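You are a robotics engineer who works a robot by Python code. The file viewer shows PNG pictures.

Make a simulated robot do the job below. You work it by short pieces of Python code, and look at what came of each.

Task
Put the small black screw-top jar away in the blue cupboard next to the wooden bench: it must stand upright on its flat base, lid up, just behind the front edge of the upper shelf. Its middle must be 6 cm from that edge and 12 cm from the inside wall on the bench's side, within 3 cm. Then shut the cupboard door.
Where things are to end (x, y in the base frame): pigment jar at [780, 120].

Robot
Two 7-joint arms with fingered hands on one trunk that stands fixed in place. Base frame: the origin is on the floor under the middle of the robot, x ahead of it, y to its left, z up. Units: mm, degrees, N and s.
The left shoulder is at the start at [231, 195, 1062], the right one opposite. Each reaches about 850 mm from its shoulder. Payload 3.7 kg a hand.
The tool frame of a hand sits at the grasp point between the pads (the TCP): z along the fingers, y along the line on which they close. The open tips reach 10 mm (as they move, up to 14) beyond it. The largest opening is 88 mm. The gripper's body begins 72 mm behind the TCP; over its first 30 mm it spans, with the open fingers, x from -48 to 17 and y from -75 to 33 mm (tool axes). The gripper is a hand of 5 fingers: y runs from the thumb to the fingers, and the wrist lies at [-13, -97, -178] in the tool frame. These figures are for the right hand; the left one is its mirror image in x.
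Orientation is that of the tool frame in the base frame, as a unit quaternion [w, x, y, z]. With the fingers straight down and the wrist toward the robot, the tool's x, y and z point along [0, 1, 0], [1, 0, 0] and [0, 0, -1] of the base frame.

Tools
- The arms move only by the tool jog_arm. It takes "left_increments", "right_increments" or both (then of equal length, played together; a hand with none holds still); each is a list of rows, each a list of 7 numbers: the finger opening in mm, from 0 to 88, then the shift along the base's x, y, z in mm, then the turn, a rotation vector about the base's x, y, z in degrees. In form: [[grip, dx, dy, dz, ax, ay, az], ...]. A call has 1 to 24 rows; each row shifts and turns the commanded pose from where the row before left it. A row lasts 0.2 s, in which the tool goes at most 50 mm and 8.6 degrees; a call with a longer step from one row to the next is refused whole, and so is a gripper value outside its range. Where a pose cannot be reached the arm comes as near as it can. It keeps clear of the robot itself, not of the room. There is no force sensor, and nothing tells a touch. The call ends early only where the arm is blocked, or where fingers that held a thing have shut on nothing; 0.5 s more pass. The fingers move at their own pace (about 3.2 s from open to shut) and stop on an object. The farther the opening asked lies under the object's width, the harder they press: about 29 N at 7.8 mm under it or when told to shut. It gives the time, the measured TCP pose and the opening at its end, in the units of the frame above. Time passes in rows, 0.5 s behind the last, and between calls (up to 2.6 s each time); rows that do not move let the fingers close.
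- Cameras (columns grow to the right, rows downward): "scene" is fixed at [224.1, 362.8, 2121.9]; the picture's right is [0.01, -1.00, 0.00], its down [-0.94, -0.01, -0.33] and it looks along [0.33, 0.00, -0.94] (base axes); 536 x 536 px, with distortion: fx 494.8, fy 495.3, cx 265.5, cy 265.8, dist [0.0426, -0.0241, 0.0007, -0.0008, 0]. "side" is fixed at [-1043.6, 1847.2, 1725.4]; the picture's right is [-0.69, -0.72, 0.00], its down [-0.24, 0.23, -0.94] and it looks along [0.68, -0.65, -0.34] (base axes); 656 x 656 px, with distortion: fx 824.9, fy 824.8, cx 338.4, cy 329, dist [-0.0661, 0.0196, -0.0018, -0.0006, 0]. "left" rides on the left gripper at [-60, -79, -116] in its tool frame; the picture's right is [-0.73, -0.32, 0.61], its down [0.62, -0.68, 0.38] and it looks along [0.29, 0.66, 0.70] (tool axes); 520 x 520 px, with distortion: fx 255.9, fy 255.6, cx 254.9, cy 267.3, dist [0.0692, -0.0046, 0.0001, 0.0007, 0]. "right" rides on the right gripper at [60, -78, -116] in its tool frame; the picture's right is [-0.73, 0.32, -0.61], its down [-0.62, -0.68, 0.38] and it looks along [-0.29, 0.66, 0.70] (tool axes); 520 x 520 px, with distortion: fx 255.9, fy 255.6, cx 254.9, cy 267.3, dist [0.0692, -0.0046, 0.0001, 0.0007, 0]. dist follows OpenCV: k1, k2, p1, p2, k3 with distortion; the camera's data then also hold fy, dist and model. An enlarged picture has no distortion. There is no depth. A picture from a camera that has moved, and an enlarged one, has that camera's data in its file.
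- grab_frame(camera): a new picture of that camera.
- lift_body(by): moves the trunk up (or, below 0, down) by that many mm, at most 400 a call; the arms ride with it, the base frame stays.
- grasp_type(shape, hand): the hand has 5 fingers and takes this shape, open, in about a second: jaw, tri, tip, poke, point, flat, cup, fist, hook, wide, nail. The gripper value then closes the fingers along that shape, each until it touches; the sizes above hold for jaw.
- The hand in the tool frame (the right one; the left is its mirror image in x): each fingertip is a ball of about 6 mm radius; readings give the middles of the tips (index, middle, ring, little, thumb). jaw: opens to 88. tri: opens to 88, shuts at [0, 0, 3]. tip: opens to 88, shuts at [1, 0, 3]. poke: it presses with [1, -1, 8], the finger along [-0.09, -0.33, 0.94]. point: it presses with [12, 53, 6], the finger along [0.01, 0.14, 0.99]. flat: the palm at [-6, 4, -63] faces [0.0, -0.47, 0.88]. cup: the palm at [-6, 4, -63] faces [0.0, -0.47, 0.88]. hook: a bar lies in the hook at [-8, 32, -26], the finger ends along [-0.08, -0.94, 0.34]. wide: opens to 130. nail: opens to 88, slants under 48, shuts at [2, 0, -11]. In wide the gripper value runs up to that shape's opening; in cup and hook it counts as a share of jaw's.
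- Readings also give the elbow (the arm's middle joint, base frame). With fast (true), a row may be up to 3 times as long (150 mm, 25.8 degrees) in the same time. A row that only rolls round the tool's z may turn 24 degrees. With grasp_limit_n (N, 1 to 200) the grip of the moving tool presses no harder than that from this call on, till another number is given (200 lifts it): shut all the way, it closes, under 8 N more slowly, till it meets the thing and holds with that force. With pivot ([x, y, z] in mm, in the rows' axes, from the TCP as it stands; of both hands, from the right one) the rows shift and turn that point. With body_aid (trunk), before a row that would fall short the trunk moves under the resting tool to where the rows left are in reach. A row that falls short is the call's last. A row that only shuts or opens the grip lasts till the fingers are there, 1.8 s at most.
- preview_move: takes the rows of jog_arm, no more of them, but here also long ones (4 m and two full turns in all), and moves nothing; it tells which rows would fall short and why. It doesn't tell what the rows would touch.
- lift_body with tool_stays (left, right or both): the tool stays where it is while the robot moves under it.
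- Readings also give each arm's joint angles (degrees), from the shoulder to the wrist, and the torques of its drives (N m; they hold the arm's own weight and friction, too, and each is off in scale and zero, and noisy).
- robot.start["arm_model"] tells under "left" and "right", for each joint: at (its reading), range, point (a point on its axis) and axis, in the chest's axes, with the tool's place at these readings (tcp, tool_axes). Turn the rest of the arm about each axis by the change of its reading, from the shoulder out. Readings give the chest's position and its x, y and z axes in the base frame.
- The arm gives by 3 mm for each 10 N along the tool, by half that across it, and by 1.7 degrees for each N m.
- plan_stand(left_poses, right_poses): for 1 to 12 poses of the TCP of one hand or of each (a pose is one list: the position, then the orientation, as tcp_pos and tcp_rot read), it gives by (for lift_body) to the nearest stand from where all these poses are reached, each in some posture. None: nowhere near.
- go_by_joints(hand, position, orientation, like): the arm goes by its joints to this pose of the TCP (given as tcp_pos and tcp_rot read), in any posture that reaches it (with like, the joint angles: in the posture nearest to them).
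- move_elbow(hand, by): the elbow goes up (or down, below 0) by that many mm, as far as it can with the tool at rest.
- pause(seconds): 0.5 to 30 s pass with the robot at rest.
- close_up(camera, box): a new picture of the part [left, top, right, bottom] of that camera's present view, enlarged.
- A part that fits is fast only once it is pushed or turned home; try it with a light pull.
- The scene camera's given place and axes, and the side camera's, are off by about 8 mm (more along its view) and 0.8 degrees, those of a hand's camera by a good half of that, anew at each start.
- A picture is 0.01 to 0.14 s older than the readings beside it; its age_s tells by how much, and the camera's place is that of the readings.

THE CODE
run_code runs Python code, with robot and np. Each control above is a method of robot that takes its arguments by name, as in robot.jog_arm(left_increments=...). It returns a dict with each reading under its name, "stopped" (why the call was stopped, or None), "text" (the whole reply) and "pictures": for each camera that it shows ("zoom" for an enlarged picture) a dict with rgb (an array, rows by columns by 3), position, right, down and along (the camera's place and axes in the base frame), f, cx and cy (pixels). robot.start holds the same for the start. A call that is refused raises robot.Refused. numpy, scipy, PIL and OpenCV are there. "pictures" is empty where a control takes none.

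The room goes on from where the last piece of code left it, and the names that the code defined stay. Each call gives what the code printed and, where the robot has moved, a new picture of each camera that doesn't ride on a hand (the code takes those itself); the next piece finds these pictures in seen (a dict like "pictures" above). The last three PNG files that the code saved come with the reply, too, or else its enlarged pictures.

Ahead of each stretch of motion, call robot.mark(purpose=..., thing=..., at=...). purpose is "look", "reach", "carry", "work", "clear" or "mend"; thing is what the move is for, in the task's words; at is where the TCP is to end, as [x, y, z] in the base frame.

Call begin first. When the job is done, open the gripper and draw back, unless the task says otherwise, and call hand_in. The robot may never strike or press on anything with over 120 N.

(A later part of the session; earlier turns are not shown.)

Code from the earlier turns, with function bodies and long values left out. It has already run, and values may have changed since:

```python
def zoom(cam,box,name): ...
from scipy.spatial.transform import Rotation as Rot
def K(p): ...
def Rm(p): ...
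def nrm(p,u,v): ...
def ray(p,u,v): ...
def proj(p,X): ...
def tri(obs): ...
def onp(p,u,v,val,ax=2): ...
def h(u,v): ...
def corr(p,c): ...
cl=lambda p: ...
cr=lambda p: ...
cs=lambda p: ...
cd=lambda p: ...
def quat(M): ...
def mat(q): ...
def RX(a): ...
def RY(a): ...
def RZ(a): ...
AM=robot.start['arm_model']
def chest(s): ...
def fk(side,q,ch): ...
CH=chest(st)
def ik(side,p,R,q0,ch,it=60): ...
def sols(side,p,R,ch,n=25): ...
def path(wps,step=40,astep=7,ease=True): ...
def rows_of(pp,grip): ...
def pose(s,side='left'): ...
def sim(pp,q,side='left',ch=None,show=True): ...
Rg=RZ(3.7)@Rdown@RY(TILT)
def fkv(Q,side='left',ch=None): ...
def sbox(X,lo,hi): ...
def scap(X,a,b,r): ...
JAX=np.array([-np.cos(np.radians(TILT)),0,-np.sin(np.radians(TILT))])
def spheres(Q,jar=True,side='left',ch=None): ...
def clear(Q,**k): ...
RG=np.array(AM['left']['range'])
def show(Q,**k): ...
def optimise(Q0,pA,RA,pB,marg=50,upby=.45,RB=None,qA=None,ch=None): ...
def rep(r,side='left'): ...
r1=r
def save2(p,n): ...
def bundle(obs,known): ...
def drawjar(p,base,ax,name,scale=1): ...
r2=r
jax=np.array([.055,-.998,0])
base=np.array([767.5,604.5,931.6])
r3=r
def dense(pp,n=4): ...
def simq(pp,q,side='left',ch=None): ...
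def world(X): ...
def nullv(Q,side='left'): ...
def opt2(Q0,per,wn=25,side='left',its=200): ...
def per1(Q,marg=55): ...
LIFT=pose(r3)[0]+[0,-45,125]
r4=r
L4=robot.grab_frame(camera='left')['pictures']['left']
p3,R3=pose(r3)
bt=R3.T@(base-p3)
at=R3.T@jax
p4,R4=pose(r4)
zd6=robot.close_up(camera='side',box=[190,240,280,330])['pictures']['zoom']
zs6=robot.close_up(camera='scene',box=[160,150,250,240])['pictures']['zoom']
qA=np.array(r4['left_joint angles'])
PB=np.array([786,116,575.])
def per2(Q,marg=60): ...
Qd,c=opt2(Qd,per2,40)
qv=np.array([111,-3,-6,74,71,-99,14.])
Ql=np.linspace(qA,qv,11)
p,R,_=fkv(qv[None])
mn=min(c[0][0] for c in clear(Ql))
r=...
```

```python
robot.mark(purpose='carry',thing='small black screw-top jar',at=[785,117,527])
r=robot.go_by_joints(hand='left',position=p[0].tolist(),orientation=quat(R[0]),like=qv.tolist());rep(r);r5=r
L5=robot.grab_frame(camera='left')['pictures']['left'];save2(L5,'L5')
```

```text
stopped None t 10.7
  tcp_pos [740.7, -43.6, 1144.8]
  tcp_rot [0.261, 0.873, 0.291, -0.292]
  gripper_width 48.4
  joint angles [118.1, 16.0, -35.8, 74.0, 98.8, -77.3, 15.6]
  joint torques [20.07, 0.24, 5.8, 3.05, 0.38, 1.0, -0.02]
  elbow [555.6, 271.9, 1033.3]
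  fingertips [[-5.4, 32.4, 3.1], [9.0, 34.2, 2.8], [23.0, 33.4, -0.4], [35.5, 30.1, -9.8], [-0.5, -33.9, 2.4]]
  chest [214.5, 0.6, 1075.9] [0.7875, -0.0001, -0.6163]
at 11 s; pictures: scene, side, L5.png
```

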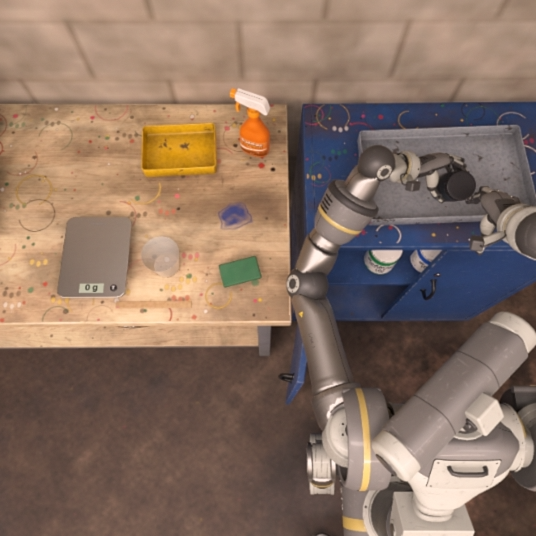

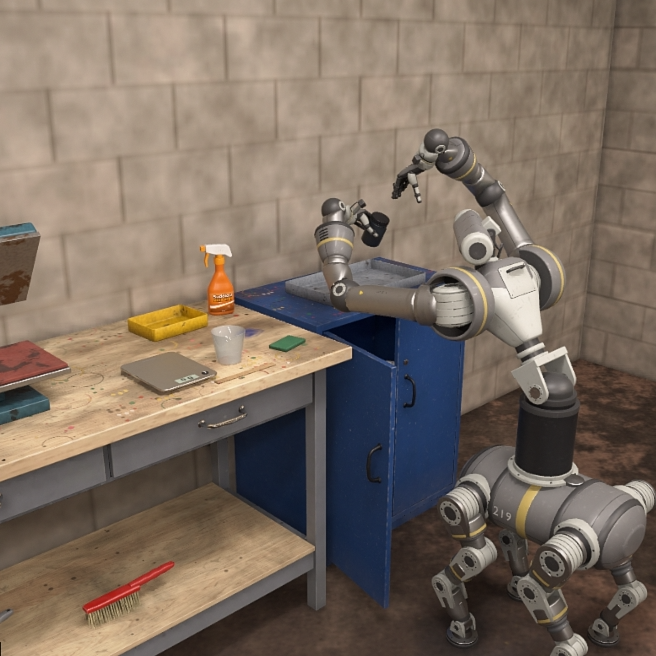

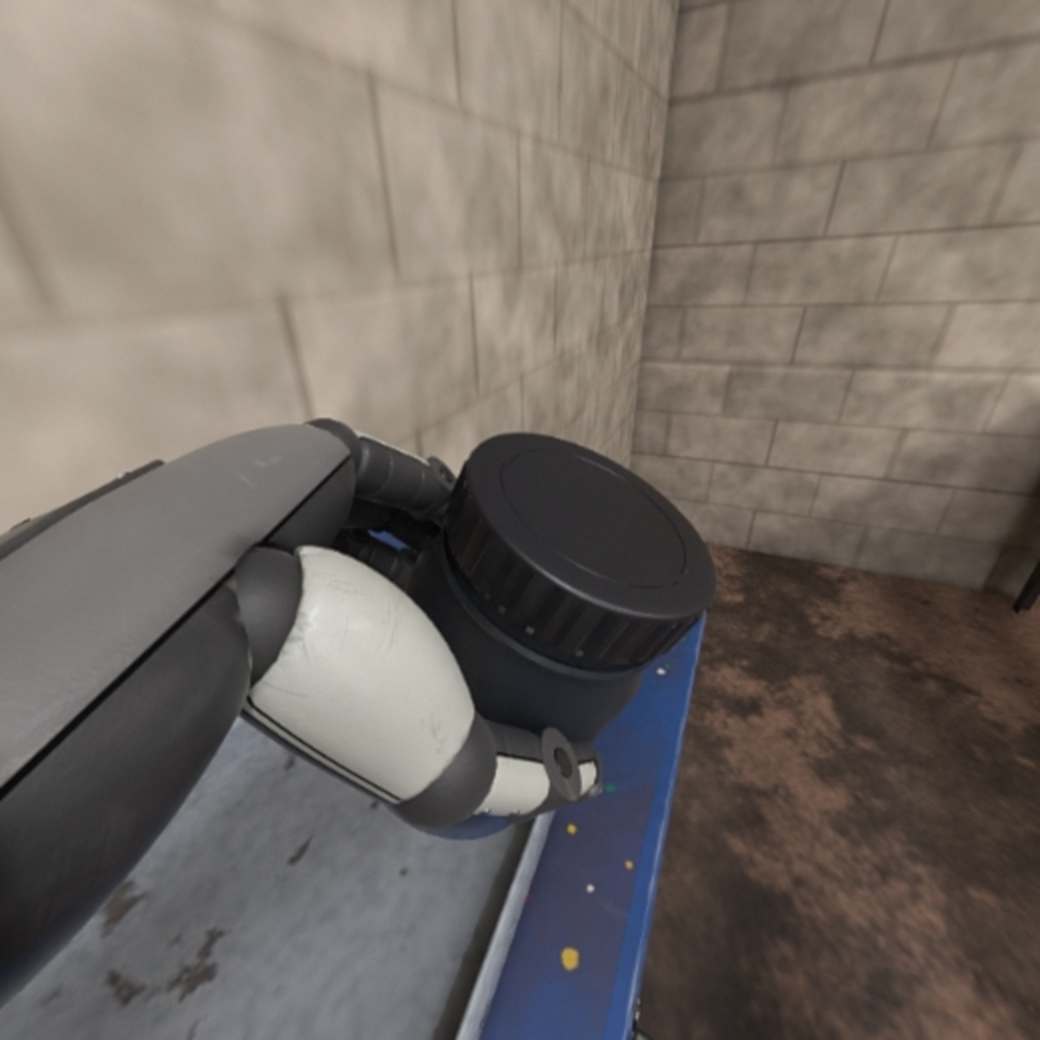

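```python
print(r5['text'])
q5=np.array(r5['left_joint angles'])
print('straight min-norm would give',simq(path([pose(r4),pose(r5)]),qA)[-1])
q=q5.copy();SM=[q]
for k in range(16):
    n=nullv(q[None])[0];n*=-np.sign(n[1]);q=ik('left',*pose(r5),q+5*n,CH)[0];SM.append(q)
show(np.array(SM)[::2])
def mk(qA,marg=58):
  def per(Q):
    N=len(Q)
    X,r,p,R,pts=spheres(Q);W=world(X);c=[]
    for nm,v in W.items():
        m=dict(shelf=8,cup=40,tub=60,trunk=28,head=40,rhand=55).get(nm,marg)
        c.append(np.maximum(0,m-(v-r))*1.)
    c.append(np.maximum(0,Q-(RG[:,1]-[10,10,10,14,15,15,15]))*4);c.append(np.maximum(0,RG[:,0]+[10,10,10,10,15,15,15]-Q)*4)
    e=np.zeros((N,13));e[0,6:]=(Q[0]-qA)*50
    e[-1,:3]=(p[-1]-PB)*5;e[-1,3:6]=(R[-1]@JAX-[0,0,1])*1000
    c.append(e);c.append(np.maximum(0,np.linspace(.7,1.2,N).clip(0,.97)-(R@JAX)[:,2])[:,None]*200)
    return np.hstack(c),np.hstack([Q*[1,1,.8,1,.7,.7,.7],p/4,R.reshape(N,9)*25])
  return per
Q=Qd.copy()
for wn in(8,40): Q,c=opt2(Q,mk(q5),wn)
Qe=Q;p,R,_=fkv(Qe);pp=[pose(r5)]+list(zip(p,R))[1:]
show(simq(pp,q5))
print(robot.preview_move(left_increments=rows_of(pp+[(np.array([786,116,520.]),R[-1])],0))['text'])
```

```text
time_s: 10.7
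left_tcp_pos: [740.7, -43.6, 1144.8]
left_tcp_rot: [0.261, 0.873, 0.291, -0.292]
left_gripper_width: 48.4
left_shape: jaw
left_fingertips: [[-5.4, 32.4, 3.1], [9.0, 34.2, 2.8], [23.0, 33.4, -0.4], [35.5, 30.1, -9.8], [-0.5, -33.9, 2.4]]
left_joint angles: [118.1, 16.0, -35.8, 74.0, 98.8, -77.3, 15.6]
left_joint torques: [20.07, 0.24, 5.8, 3.05, 0.38, 1.0, -0.02]
left_elbow: [555.6, 271.9, 1033.3]
right_tcp_pos: [597.6, -23.5, 1268.6]
right_tcp_rot: [0.0, 0.706, 0.708, 0.0]
right_gripper_width: 87.9
right_shape: jaw
right_fingertips: [[4.9, 48.2, 2.0], [-8.9, 50.1, 2.8], [-22.8, 50.4, -0.6], [-35.9, 48.0, -15.9], [0.8, -49.6, 1.0]]
right_joint angles: [165.2, 20.5, -64.9, 90.0, -89.8, 115.1, -110.5]
right_joint torques: [13.03, 1.44, 4.76, -2.52, -0.4, -0.27, 0.0]
right_elbow: [478.5, -285.7, 1265.5]
trunk travel left (down, up): [-91.0, 324.0]
chest position: [214.5, 0.6, 1075.9]
chest axes: [[0.7875, -0.0001, -0.6163], [0.0001, 1.0, -0.0001], [0.6163, 0.0, 0.7875]]
straight min-norm would give [115.112  11.015 -27.138  73.933  91.045 -83.185  16.17 ]
0 [ 741.  -42. 1144.] [118.  16. -36.  74.  99. -77.  16.] el [ 555.  271. 1030.] up [-0.48 -0.1   0.87] z [-0.36 -0.62 -0.7 ] [(55.0, 'rhand', 12), (82.0, 'bench', 4)]
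1 [ 741.  -44. 1145.] [116.  13. -30.  74.  93. -81.  16.] el [ 557.  254. 1018.] up [-0.48 -0.1   0.87] z [-0.36 -0.63 -0.69] [(54.0, 'rhand', 12), (77.0, 'bench', 4)]
2 [ 741.  -44. 1145.] [114.   9. -24.  74.  88. -86.  16.] el [ 559.  236. 1009.] up [-0.48 -0.1   0.87] z [-0.36 -0.63 -0.69] [(54.0, 'rhand', 12), (77.0, 'bench', 4)]
3 [ 741.  -44. 1145.] [113.   5. -18.  74.  82. -90.  16.] el [ 559.  217. 1001.] up [-0.48 -0.1   0.87] z [-0.36 -0.63 -0.69] [(54.0, 'rhand', 12), (76.0, 'trunk', 0)]
4 [ 741.  -44. 1145.] [112.   1. -12.  74.  77. -94.  15.] el [559. 197. 996.] up [-0.48 -0.1   0.87] z [-0.36 -0.63 -0.69] [(54.0, 'rhand', 12), (71.0, 'trunk', 0)]
5 [ 741.  -44. 1145.] [111.  -3.  -6.  74.  71. -99.  14.] el [557. 176. 993.] up [-0.48 -0.1   0.87] z [-0.36 -0.63 -0.69] [(54.0, 'rhand', 12), (65.0, 'trunk', 0)]
6 [ 741.  -44. 1145.] [ 111.   -7.   -1.   74.   66. -103.   12.] el [555. 156. 992.] up [-0.48 -0.1   0.87] z [-0.36 -0.63 -0.69] [(54.0, 'rhand', 12), (59.0, 'trunk', 0)]
7 [ 741.  -44. 1145.] [ 111.  -11.    5.   74.   60. -106.   10.] el [553. 136. 994.] up [-0.48 -0.1   0.87] z [-0.36 -0.63 -0.69] [(52.0, 'trunk', 0), (54.0, 'rhand', 12)]
8 [ 741.  -44. 1145.] [ 111.  -15.   11.   74.   54. -110.    8.] el [549. 117. 997.] up [-0.48 -0.1   0.87] z [-0.36 -0.63 -0.69] [(46.0, 'trunk', 0), (54.0, 'rhand', 12)]
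0 [ 741.  -44. 1145.] [118.  16. -36.  74.  99. -77.  16.] el [ 555.  270. 1030.] up [-0.48 -0.1   0.87] z [-0.36 -0.63 -0.69] [(54.0, 'rhand', 12), (83.0, 'bench', 4)]
1 [ 722.  -98. 1110.] [113.  10. -37.  75. 100. -73.  12.] el [556. 238. 998.] up [-0.47  0.01  0.88] z [-0.44 -0.63 -0.65] [(47.0, 'rhand', 12), (66.0, 'bench', 4)]
2 [ 694. -156. 1086.] [109.   5. -39.  76.  99. -69.  10.] el [554. 205. 976.] up [-0.47  0.09  0.88] z [-0.48 -0.62 -0.62] [(54.0, 'rhand', 12), (58.0, 'door', 4)]
3 [ 662. -210. 1065.] [105.  -0. -42.  78.  97. -64.   9.] el [547. 174. 955.] up [-0.47  0.16  0.87] z [-0.51 -0.62 -0.59] [(54.0, 'door', 4), (69.0, 'trunk', 0)]
4 [ 629. -253. 1042.] [100.  -4. -45.  82.  93. -58.   9.] el [533. 151. 926.] up [-0.46  0.23  0.86] z [-0.53 -0.65 -0.55] [(54.0, 'door', 4), (63.0, 'trunk', 0)]
5 [ 599. -282. 1013.] [ 93.  -6. -47.  86.  90. -51.   9.] el [511. 139. 888.] up [-0.43  0.29  0.85] z [-0.53 -0.7  -0.47] [(55.0, 'top', 8), (57.0, 'door', 4)]
6 [ 578. -297.  976.] [ 84.  -7. -49.  89.  87. -43.   8.] el [479. 135. 846.] up [-0.38  0.34  0.86] z [-0.53 -0.76 -0.37] [(50.0, 'top', 9), (59.0, 'trunk', 0)]
7 [ 567. -300.  933.] [ 74.  -6. -51.  91.  86. -37.   7.] el [440. 139. 808.] up [-0.31  0.37  0.87] z [-0.51 -0.82 -0.26] [(58.0, 'rdoor', 16), (58.0, 'top', 16)]
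8 [ 563. -292.  887.] [ 65.  -4. -51.  92.  85. -30.   6.] el [397. 148. 776.] up [-0.25  0.39  0.89] z [-0.44 -0.88 -0.16] [(56.0, 'door', 2), (58.0, 'rdoor', 16)]
9 [ 562. -274.  841.] [ 56.  -2. -50.  93.  84. -24.   4.] el [353. 161. 753.] up [-0.2   0.39  0.9 ] z [-0.34 -0.94 -0.09] [(56.0, 'door', 2), (58.0, 'trunk', 0)]
10 [ 564. -247.  799.] [ 49.   1. -48.  95.  84. -18.   3.] el [312. 178. 738.] up [-0.17  0.37  0.91] z [-0.22 -0.97 -0.06] [(53.0, 'door', 4), (58.0, 'trunk', 0)]
11 [ 568. -209.  762.] [ 42.   4. -46.  97.  85. -13.   1.] el [277. 199. 731.] up [-0.16  0.34  0.93] z [-0.09 -0.99 -0.06] [(56.0, 'door', 4), (60.0, 'trunk', 0)]
12 [ 575. -165.  733.] [ 37.   8. -43.  99.  86.  -8.  -1.] el [248. 220. 729.] up [-0.16  0.3   0.94] z [ 0.04 -1.   -0.08] [(63.0, 'trunk', 0), (65.0, 'door', 5)]
13 [ 585. -120.  708.] [ 33.  10. -39. 101.  88.  -3.  -2.] el [225. 237. 731.] up [-0.16  0.26  0.95] z [ 0.17 -0.98 -0.1 ] [(55.0, 'rhandle', 22), (61.0, 'rdoor', 18)]
14 [603. -76. 684.] [ 30.  11. -35. 100.  88.   1.  -2.] el [209. 243. 732.] up [-0.15  0.21  0.96] z [ 0.3  -0.94 -0.13] [(55.0, 'rhandle', 22), (57.0, 'rdoor', 22)]
15 [626. -36. 660.] [ 28.   8. -28.  97.  89.   2.  -6.] el [196. 228. 731.] up [-0.15  0.17  0.97] z [ 0.43 -0.89 -0.17] [(59.0, 'rdoor', 22), (59.0, 'trunk', 0)]
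16 [654.   1. 638.] [ 28.   6. -24.  94.  92.   6.  -9.] el [200. 216. 730.] up [-0.13  0.12  0.98] z [ 0.56 -0.8  -0.21] [(55.0, 'trunk', 0), (69.0, 'door', 7)]
17 [683.  36. 617.] [ 30.   3. -20.  88.  92.  11. -10.] el [214. 203. 729.] up [-0.12  0.08  0.99] z [ 0.66 -0.71 -0.25] [(52.0, 'trunk', 0), (64.0, 'tub', 22)]
18 [715.  66. 599.] [ 34.   0. -17.  82.  93.  17. -12.] el [237. 187. 728.] up [-0.09  0.04  1.  ] z [ 0.75 -0.59 -0.29] [(49.0, 'trunk', 0), (56.0, 'tub', 22)]
19 [750.  91. 585.] [ 40.  -3. -14.  74.  93.  22. -13.] el [270. 170. 731.] up [-0.05  0.01  1.  ] z [ 0.81 -0.48 -0.33] [(47.0, 'trunk', 0), (49.0, 'shelf', 22)]
20 [786. 115. 575.] [ 47.  -6. -10.  65.  94.  27. -14.] el [310. 156. 740.] up [0. 0. 1.] z [ 0.85 -0.36 -0.37] [(39.0, 'shelf', 22), (46.0, 'trunk', 0)]
every row is in reach
left fingertips at the last pose, as now bent (base frame): [[803.0, 145.0, 525.0], [798.0, 148.0, 511.0], [790.0, 150.0, 499.0], [776.0, 153.0, 490.0], [774.0, 85.0, 520.0]]
at 11 s; pictures: scene, side
```

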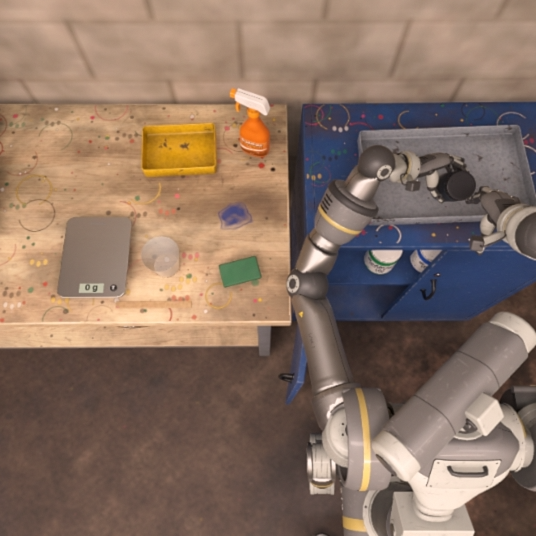

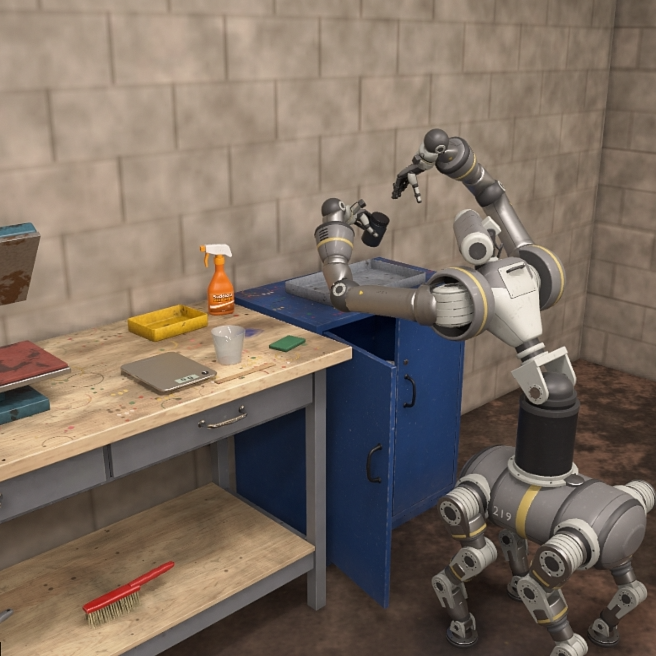

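```python
robot.mark(purpose='carry',thing='small black screw-top jar',at=[785,117,527])
r=robot.move_elbow(hand='left',by=-42);rep(r);r6=r
q6=np.array(r6['left_joint angles'])
Q=Qd.copy()
for wn in(8,40): Q,c=opt2(Q,mk(q6,62),wn)
Qe=Q;p,R,_=fkv(Qe);pp=[pose(r6)]+list(zip(p,R))[1:]
show(simq(pp,q6))
```

```text
stopped None t 12.1
  tcp_pos [740.3, -43.6, 1144.4]
  tcp_rot [0.261, 0.873, 0.291, -0.292]
  gripper_width 48.3
  joint angles [110.9, -2.8, -6.1, 74.1, 71.1, -98.9, 13.9]
  joint torques [20.5, 0.02, 0.8, 4.08, 0.44, 1.01, 0.02]
  elbow [555.3, 174.4, 995.4]
  fingertips [[-5.4, 32.4, 3.1], [9.0, 34.2, 2.8], [23.0, 33.4, -0.4], [35.5, 30.1, -9.8], [-0.5, -33.9, 2.4]]
  chest [214.6, 0.8, 1075.5] [0.7868, -0.0001, -0.6172]
0 [ 740.  -44. 1144.] [111.  -3.  -6.  74.  71. -99.  14.] el [557. 176. 992.] up [-0.48 -0.1   0.87] z [-0.36 -0.63 -0.69] [(54.0, 'rhand', 12), (65.0, 'trunk', 0)]
1 [ 720.  -69. 1117.] [103.  -6.  -6.  81.  71. -96.  17.] el [544. 159. 951.] up [-0.44 -0.03  0.9 ] z [-0.39 -0.67 -0.63] [(52.0, 'rhand', 12), (61.0, 'door', 4)]
2 [ 697.  -92. 1092.] [ 96.  -8.  -7.  89.  70. -94.  19.] el [525. 144. 913.] up [-0.42  0.02  0.91] z [-0.41 -0.7  -0.58] [(56.0, 'door', 4), (57.0, 'trunk', 0)]
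3 [ 673. -107. 1064.] [ 88. -10.  -9.  97.  67. -91.  22.] el [501. 134. 876.] up [-0.4   0.05  0.92] z [-0.41 -0.73 -0.55] [(54.0, 'trunk', 0), (62.0, 'door', 4)]
4 [ 649. -115. 1035.] [ 80. -11. -11. 104.  65. -89.  23.] el [472. 129. 840.] up [-0.39  0.06  0.92] z [-0.39 -0.76 -0.52] [(52.0, 'trunk', 0), (68.0, 'door', 3)]
5 [ 626. -119. 1006.] [ 72. -11. -13. 112.  61. -87.  24.] el [437. 126. 808.] up [-0.37  0.07  0.92] z [-0.36 -0.79 -0.49] [(50.0, 'trunk', 0), (67.0, 'rdoor', 22)]
6 [ 603. -118.  977.] [ 64. -11. -14. 118.  58. -84.  24.] el [397. 127. 781.] up [-0.36  0.07  0.93] z [-0.33 -0.82 -0.46] [(47.0, 'trunk', 0), (64.0, 'rdoor', 22)]
7 [ 585. -114.  947.] [ 55. -10. -15. 123.  55. -81.  23.] el [354. 129. 759.] up [-0.34  0.07  0.94] z [-0.29 -0.85 -0.44] [(44.0, 'trunk', 0), (62.0, 'rdoor', 18)]
8 [ 574. -107.  916.] [ 47.  -9. -15. 126.  53. -77.  22.] el [310. 133. 744.] up [-0.32  0.06  0.94] z [-0.23 -0.88 -0.42] [(41.0, 'trunk', 0), (59.0, 'top', 16)]
9 [574. -95. 883.] [ 40.  -9. -14. 127.  51. -72.  19.] el [271. 137. 736.] up [-0.3   0.05  0.95] z [-0.16 -0.9  -0.4 ] [(38.0, 'trunk', 0), (61.0, 'top', 16)]
10 [583. -80. 850.] [ 34.  -9. -12. 126.  50. -66.  16.] el [240. 138. 733.] up [-0.27  0.03  0.96] z [-0.08 -0.92 -0.38] [(35.0, 'trunk', 0), (61.0, 'top', 16)]
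11 [599. -62. 818.] [ 31.  -9. -10. 123.  50. -59.  12.] el [218. 137. 733.] up [-0.26  0.02  0.96] z [ 0.03 -0.93 -0.37] [(32.0, 'trunk', 0), (62.0, 'top', 17)]
12 [619. -42. 787.] [ 28. -10.  -7. 119.  51. -52.   8.] el [205. 135. 735.] up [-0.26  0.    0.97] z [ 0.14 -0.93 -0.35] [(30.0, 'trunk', 0), (61.0, 'rdoor', 22)]
13 [642. -20. 760.] [ 28. -11.  -4. 114.  54. -44.   3.] el [201. 132. 736.] up [-0.27 -0.01  0.96] z [ 0.26 -0.91 -0.33] [(28.0, 'trunk', 0), (64.0, 'rdoor', 22)]
14 [665.   1. 734.] [ 28. -11.  -2. 108.  58. -35.  -2.] el [203. 129. 736.] up [-0.27 -0.03  0.96] z [ 0.38 -0.87 -0.3 ] [(27.0, 'trunk', 0), (65.0, 'door', 9)]
15 [689.  23. 709.] [ 29. -12.  -0. 102.  63. -27.  -7.] el [210. 127. 736.] up [-0.27 -0.04  0.96] z [ 0.49 -0.82 -0.29] [(27.0, 'trunk', 0), (64.0, 'door', 9)]
16 [712.  44. 686.] [ 31. -12.   1.  96.  68. -18. -12.] el [222. 126. 735.] up [-0.25 -0.05  0.97] z [ 0.6  -0.75 -0.27] [(28.0, 'trunk', 0), (64.0, 'door', 9)]
17 [735.  65. 662.] [ 34. -12.   1.  89.  73.  -9. -16.] el [238. 125. 736.] up [-0.21 -0.06  0.97] z [ 0.69 -0.67 -0.27] [(29.0, 'trunk', 0), (61.0, 'tub', 22)]
18 [756.  83. 636.] [ 38. -13.   2.  82.  77.  -0. -16.] el [258. 124. 737.] up [-0.15 -0.05  0.99] z [ 0.76 -0.58 -0.29] [(31.0, 'trunk', 0), (54.0, 'tub', 22)]
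19 [774.  98. 607.] [ 42. -13.   2.  74.  77.   9. -14.] el [282. 120. 741.] up [-0.08 -0.03  1.  ] z [ 0.81 -0.48 -0.33] [(31.0, 'trunk', 0), (53.0, 'tub', 22)]
20 [786. 115. 575.] [ 47. -15.   5.  65.  77.  17. -11.] el [308. 113. 748.] up [-0. -0.  1.] z [ 0.85 -0.37 -0.37] [(32.0, 'trunk', 0), (39.0, 'shelf', 22)]
at 12 s; pictures: scene, side
```

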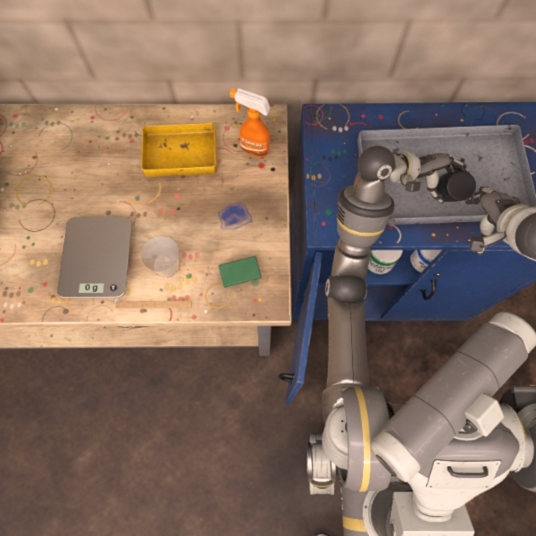

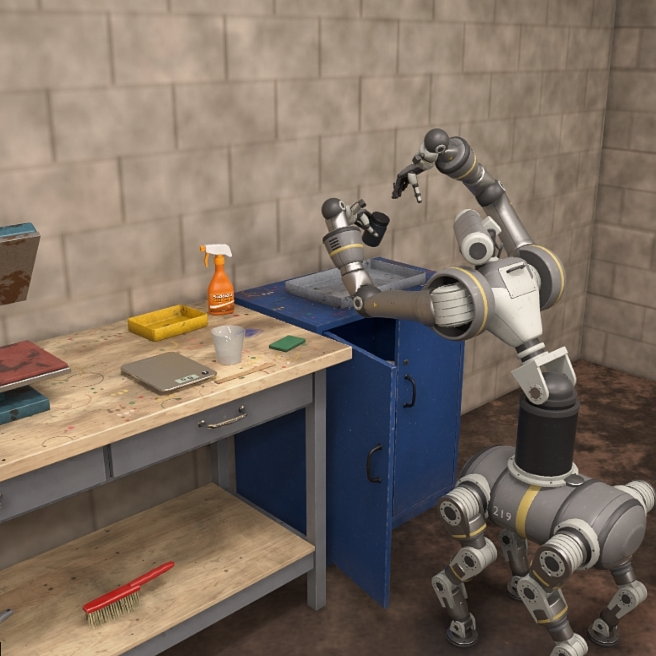

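```python
PP=pp
print(robot.preview_move(left_increments=rows_of(PP+[(np.array([786,116,520.]),PP[-1][1])],0))['text'])
seg=path(PP[:6],step=42)
robot.mark(purpose='carry',thing='small black screw-top jar',at=[785,117,527])
r=robot.jog_arm(left_increments=rows_of(seg,0));rep(r);r7=r
show(simq([pose(r7)]+PP[6:],r7['left_joint angles']))
```

```text
every row is in reach
left fingertips at the last pose, as now bent (base frame): [[803.0, 145.0, 525.0], [799.0, 148.0, 511.0], [791.0, 150.0, 499.0], [777.0, 153.0, 491.0], [774.0, 84.0, 520.0]]
stopped stopped in row 5 (left hand): the arm was blocked; the commanded pose is now the measured one t 13.6
  tcp_pos [683.6, -100.5, 1081.6]
  tcp_rot [0.31, 0.84, 0.282, -0.345]
  gripper_width 48.4
  joint angles [97.1, 6.5, -24.7, 93.2, 83.3, -75.9, 25.7]
  joint torques [18.03, -1.08, 4.35, 3.6, 0.3, 0.96, 0.0]
  elbow [528.8, 220.0, 914.4]
  fingertips [[-3.7, 33.1, 2.7], [9.0, 34.2, 2.8], [23.0, 33.4, -0.4], [35.5, 30.1, -9.8], [-0.5, -33.9, 2.4]]
  chest [214.4, 0.7, 1074.5] [0.7874, 0.0001, -0.6164]
0 [ 684. -100. 1082.] [ 97.   6. -25.  93.  83. -76.  26.] el [530. 220. 915.] up [-0.41  0.03  0.91] z [-0.4  -0.72 -0.57] [(-2.0, 'door', 4), (33.0, 'bench', 4)]
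1 [ 603. -118.  977.] [ 72.  10. -29. 118.  68. -63.  35.] el [435. 237. 801.] up [-0.36  0.07  0.93] z [-0.33 -0.82 -0.46] [(-28.0, 'door', 4), (54.0, 'bench', 4)]
2 [ 585. -114.  947.] [ 64.  11. -30. 123.  62. -60.  37.] el [397. 244. 776.] up [-0.34  0.07  0.94] z [-0.29 -0.85 -0.44] [(-29.0, 'door', 4), (62.0, 'rdoor', 18)]
3 [ 574. -107.  916.] [ 56.  12. -30. 126.  57. -56.  37.] el [356. 251. 757.] up [-0.32  0.06  0.94] z [-0.23 -0.88 -0.42] [(-29.0, 'door', 4), (59.0, 'top', 16)]
4 [574. -95. 883.] [ 49.  13. -29. 127.  53. -52.  37.] el [317. 257. 745.] up [-0.3   0.05  0.95] z [-0.16 -0.9  -0.4 ] [(-10.0, 'door', 4), (61.0, 'top', 16)]
5 [583. -80. 850.] [ 42.  13. -27. 126.  49. -46.  36.] el [282. 260. 738.] up [-0.27  0.03  0.96] z [-0.08 -0.92 -0.38] [(1.0, 'door', 5), (61.0, 'top', 16)]
6 [599. -62. 818.] [ 38.  13. -25. 123.  47. -40.  34.] el [255. 259. 735.] up [-0.26  0.02  0.96] z [ 0.03 -0.93 -0.37] [(13.0, 'door', 5), (62.0, 'top', 17)]
7 [619. -42. 787.] [ 34.  12. -23. 119.  46. -33.  32.] el [236. 255. 733.] up [-0.26  0.    0.97] z [ 0.14 -0.93 -0.35] [(20.0, 'door', 6), (61.0, 'rdoor', 22)]
8 [642. -20. 760.] [ 32.  11. -20. 114.  45. -25.  30.] el [225. 247. 732.] up [-0.27 -0.01  0.96] z [ 0.26 -0.91 -0.33] [(26.0, 'door', 6), (64.0, 'rdoor', 22)]
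9 [665.   1. 734.] [ 31.   9. -18. 108.  44. -18.  29.] el [221. 236. 731.] up [-0.27 -0.03  0.96] z [ 0.38 -0.87 -0.3 ] [(31.0, 'door', 8), (62.0, 'trunk', 0)]
10 [689.  23. 709.] [ 32.   5. -16. 102.  43. -11.  28.] el [222. 219. 729.] up [-0.27 -0.04  0.96] z [ 0.49 -0.82 -0.28] [(36.0, 'door', 8), (57.0, 'trunk', 0)]
11 [712.  44. 686.] [ 33.   1. -12.  96.  41.  -6.  27.] el [228. 194. 728.] up [-0.25 -0.05  0.97] z [ 0.6  -0.75 -0.27] [(45.0, 'door', 8), (50.0, 'trunk', 0)]
12 [735.  65. 662.] [34. -5. -6. 89. 39. -3. 26.] el [239. 162. 730.] up [-0.21 -0.06  0.97] z [ 0.69 -0.67 -0.27] [(41.0, 'trunk', 0), (56.0, 'door', 9)]
13 [756.  83. 636.] [ 38. -12.   1.  82.  36.  -0.  24.] el [258. 126. 737.] up [-0.15 -0.05  0.99] z [ 0.76 -0.58 -0.29] [(31.0, 'trunk', 0), (54.0, 'tub', 22)]
14 [774.  98. 607.] [ 42. -19.  11.  74.  34.   3.  21.] el [285.  92. 749.] up [-0.08 -0.03  1.  ] z [ 0.81 -0.48 -0.33] [(22.0, 'trunk', 0), (53.0, 'tub', 22)]
15 [786. 115. 575.] [ 48. -23.  19.  65.  44.   9.   8.] el [314.  75. 762.] up [-0. -0.  1.] z [ 0.85 -0.37 -0.37] [(19.0, 'trunk', 0), (39.0, 'shelf', 22)]
at 14 s; pictures: scene, side
```

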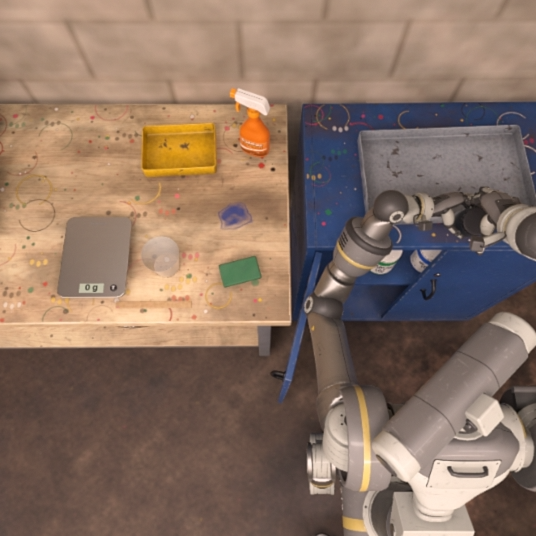

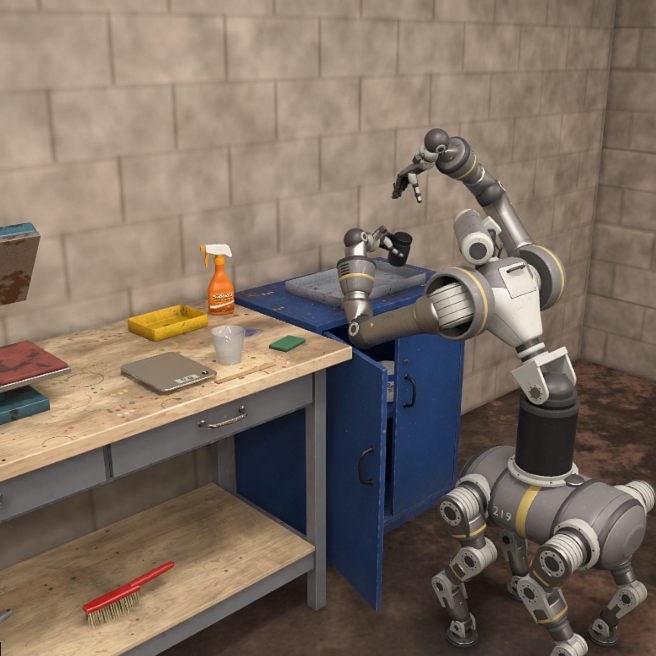

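```python
zs7=zoom('scene',[255,225,445,415],'zs7')
zd7=zoom('side',[300,290,440,430],'zd7')
q7=np.array(r7['left_joint angles'])
print(nullv(q7[None]),nullv(q6[None]),nullv(q5[None]),nullv(qA[None]))
p7,R7=pose(r7);a7=R7@[0,.602,.799]
for rows in ([[0,0,0,0,*(a7*20)]]*12,[[0,-40,0,0,0,0,0]]*12,[[0,0,-50,0,0,0,0]]*12):
    print(robot.preview_move(left_increments=[[float(x) for x in w] for w in rows])['text'],'\n')
```

```text
zs7 (536, 536, 3) {'position': array([ 224.1,  362.8, 2121.9]), 'right': array([ 0.008, -1.   ,  0.   ]), 'down': array([-0.943, -0.007, -0.332]), 'along': array([ 0.332,  0.003, -0.943]), 'f': 1401.7, 'cx': 29.6, 'cy': 115.3, 'age_s': 0.096}
zd7 (656, 656, 3) {'position': array([-1043.6,  1847.2,  1725.4]), 'right': array([-0.694, -0.72 ,  0.   ]), 'down': array([-0.243,  0.234, -0.942]), 'along': array([ 0.678, -0.653, -0.337]), 'f': 3856.7, 'cx': 179.5, 'cy': 182.3, 'age_s': 0.071}
[[-0.207 -0.447  0.526  0.    -0.448 -0.526 -0.064]] [[-0.043 -0.403  0.567 -0.    -0.568 -0.413 -0.143]] [[-0.237 -0.316  0.613  0.    -0.54  -0.415  0.066]] [[-0.393 -0.22   0.736 -0.    -0.389 -0.238 -0.22 ]]
left hand would fall short: row 11, 12 (row 11: joint 7 at its end (1 is at the shoulder); short by 0.0 mm and 15.0 degrees; another posture of the arm reaches the last pose; with body_aid the robot looks for a place from which the rows are in reach)
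left fingertips at the last pose, as now bent (base frame): [[694.0, -114.0, 1052.0], [681.0, -115.0, 1050.0], [667.0, -113.0, 1047.0], [654.0, -103.0, 1044.0], [679.0, -89.0, 1113.0]] 

left hand would fall short: row 7, 8, 9, 10, 11, 12 (row 7: joint 4 at its end (1 is at the shoulder); short by 34.0 mm and 0.0 degrees; the last pose is in reach with the trunk moved by 250.0 mm; with body_aid the robot looks for a place from which the rows are in reach)
left fingertips at the last pose, as now bent (base frame): [[223.0, -124.0, 1093.0], [232.0, -122.0, 1084.0], [241.0, -115.0, 1075.0], [251.0, -103.0, 1069.0], [180.0, -79.0, 1069.0]] 

left hand would fall short: row 6, 7, 8, 9, 10, 11, 12 (row 6: the arm would meet the robot's body; short by 6.0 mm and 0.0 degrees; no clear posture reaches the last pose from here; with body_aid the robot looks for a place from which the rows are in reach)
left fingertips at the last pose, as now bent (base frame): [[703.0, -724.0, 1093.0], [712.0, -722.0, 1084.0], [721.0, -715.0, 1075.0], [731.0, -703.0, 1069.0], [660.0, -679.0, 1069.0]]
at 14 s; pictures: scene, side, zs7.png, zd7.png
```

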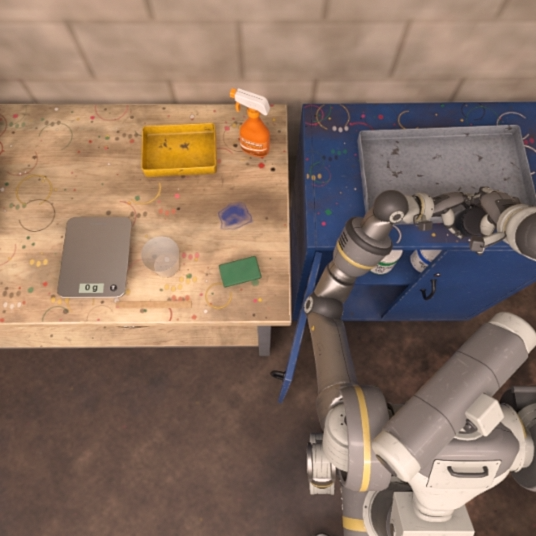

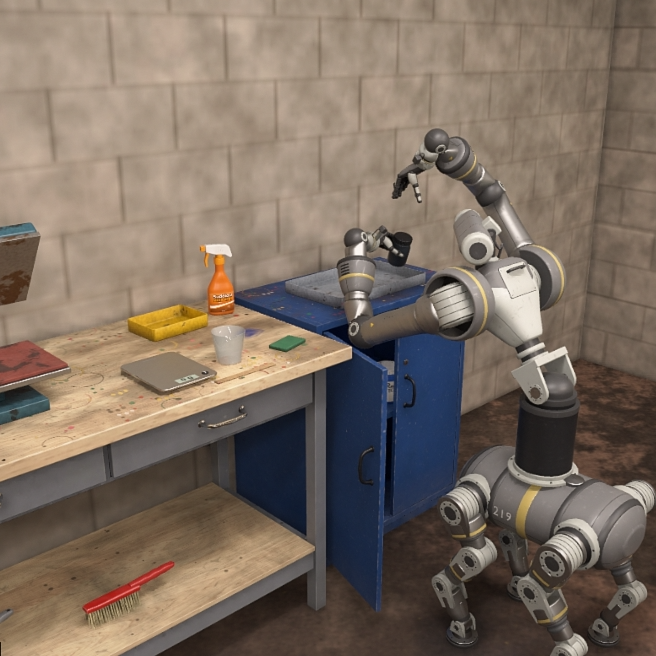

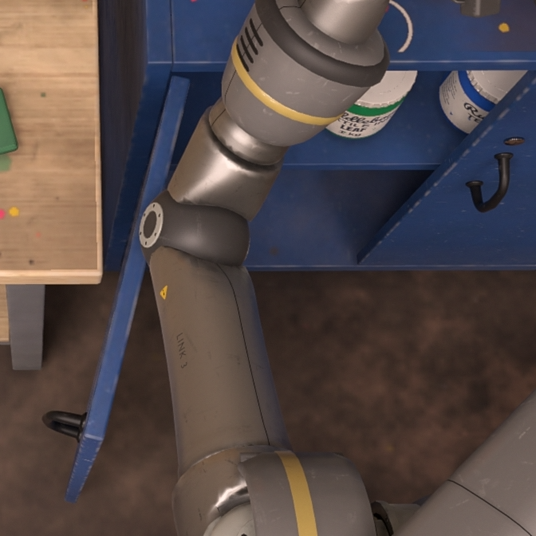

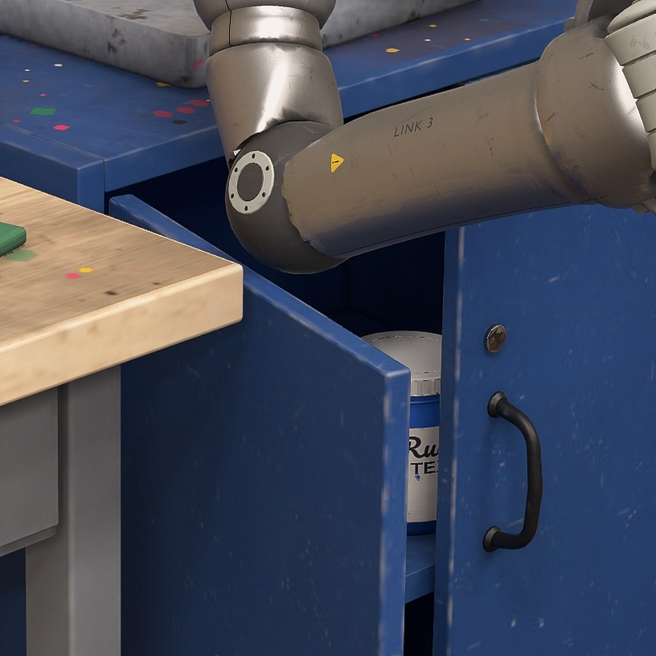

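```python
print('door free top',tri([(cs(zs7),102,438),(cd(zd7),410,371)]),tri([(cs(zs7),84,434),(cd(zd7),388,376)]))
MID=RG.mean(1);HALF=(RG[:,1]-RG[:,0])/2
def jacv(Q,side='left',ch=None):
    cp,cR=ch or CH;m=AM[side];N=len(Q);R=np.tile(np.eye(3),(N,1,1));t=np.zeros((N,3));pts=[];axs=[]
    for i in range(7):
        p=np.array(m['point'][i]);a=np.array(m['axis'][i]);a=a/np.linalg.norm(a)
        pts.append(R@p+t);axs.append(R@a)
        Kx=np.array([[0,-a[2],a[1]],[a[2],0,-a[0]],[-a[1],a[0],0]]);th=np.radians(Q[:,i]-m['at'][i])[:,None,None]
        Ri=np.eye(3)+np.sin(th)*Kx+(1-np.cos(th))*(Kx@Kx)
        t=np.einsum('nij,nj->ni',R,p-Ri@p)+t;R=R@Ri
    P=(R@np.array(m['tcp'])+t)@cR.T+cp;pts=np.stack(pts,1)@cR.T+cp;axs=np.stack(axs,1)@cR.T
    J=np.concatenate([np.cross(axs,P[:,None]-pts)/200,axs],2).transpose(0,2,1)
    return P,cR@R@np.array(m['tool_axes']).T,J
def grad(Q,pw,w,th):
    x=(Q-MID)/HALF
    return np.sign(x)*np.maximum(np.abs(x)-th,0)**pw*(HALF/115)**w
def simc(pp,q0,M,sub=5,ch=None):
    # M rows: gain(deg per row), power, weight exponent, threshold
    M=np.atleast_2d(np.array(M,float));Q=np.tile(np.array(q0,float),(len(M),1));out=[Q.copy()]
    for k,(p,R) in enumerate(dense(pp,sub)[1:]):
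        for it in range(2):
            P,RR,J=jacv(Q,ch=ch);e=np.hstack([(p-P)/200,Rot.from_matrix(R@RR.transpose(0,2,1)).as_rotvec()])
            Jp=J.transpose(0,2,1)@np.linalg.inv(J@J.transpose(0,2,1)+1e-4*np.eye(6))
            dq=np.degrees(np.einsum('nij,nj->ni',Jp,e))
            if it==0:
                g=-M[:,:1]/sub*grad(Q,M[:,1:2],M[:,2:3],M[:,3:4]);d=np.einsum('nij,nj->ni',np.eye(7)-Jp@J,g)
                dq+=d*np.minimum(1,6/(1e-9+np.linalg.norm(d,axis=1,keepdims=True)))
            Q=np.clip(Q+dq,RG[:,0],RG[:,1])
        if (k+1)%sub==0: out.append(Q.copy())
    return np.array(out)
data=[(path([pose(r1),pose(r2)],step=28),r1,r2),(path([pose(r3),pose(r4)],step=30),r3,r4),(seg[:4]+[pose(r7)],r6,r7)]
M=np.array([[g,pw,w,th] for pw in(1,2,3,4,5,7) for w in(-1,0,1) for th in(0,.3,.5) for g in np.geomspace(3,3000,40)])
def errs(M):
    E=[]
    for pth,a,b in data:
        qb=np.array(b['left_joint angles']);E.append((simc(pth,a['left_joint angles'],M)[-1]-qb)@nullv(qb[None])[0])
    return np.array(E).T
E=errs(M);c=(E**2).sum(1).reshape(-1,40);best=c.argmin(1)+40*np.arange(len(c))
for i in sorted(best,key=lambda i:(E[i]**2).sum())[:14]: print(M[i],E[i])
print('none',errs(np.array([[0,1,0,0]])))
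```

```text
door free top (array([361.734, 304.058, 869.565]), [0.9, 0.9]) (array([365.084, 319.463, 869.827]), [1.0, 1.0])
[35.813  3.     1.     0.   ] [ 0.718 -0.213 -0.911]
[25.13  3.    0.    0.  ] [-0.72  -1.177  0.926]
[21.051  3.    -1.     0.   ] [-1.544 -1.795 -0.009]
[21.051  1.    -1.     0.3  ] [-1.997 -1.891 -0.608]
[25.13  1.    0.    0.3 ] [-2.08  -1.933  1.66 ]
[35.813  1.     1.     0.3  ] [-2.388 -2.093  1.641]
[25.13  4.   -1.    0.  ] [-4.397 -4.332  1.649]
[14.772  2.    -1.     0.   ] [4.649 3.768 3.087]
[30.  4.  0.  0.] [-4.638 -4.651  1.747]
[35.813  4.     1.     0.   ] [-4.622 -4.792  1.999]
[35.813  2.    -1.     0.3  ] [-5.245 -4.892  3.345]
[30.  5. -1.  0.] [-5.445 -5.257  3.429]
[42.753  2.     0.     0.3  ] [-6.072 -5.64   3.401]
[35.813  5.     0.     0.   ] [-6.178 -5.996  3.066]
none [[ 0.832  0.548 32.405]]
at 14 s; pictures: none, as the robot has not moved
```

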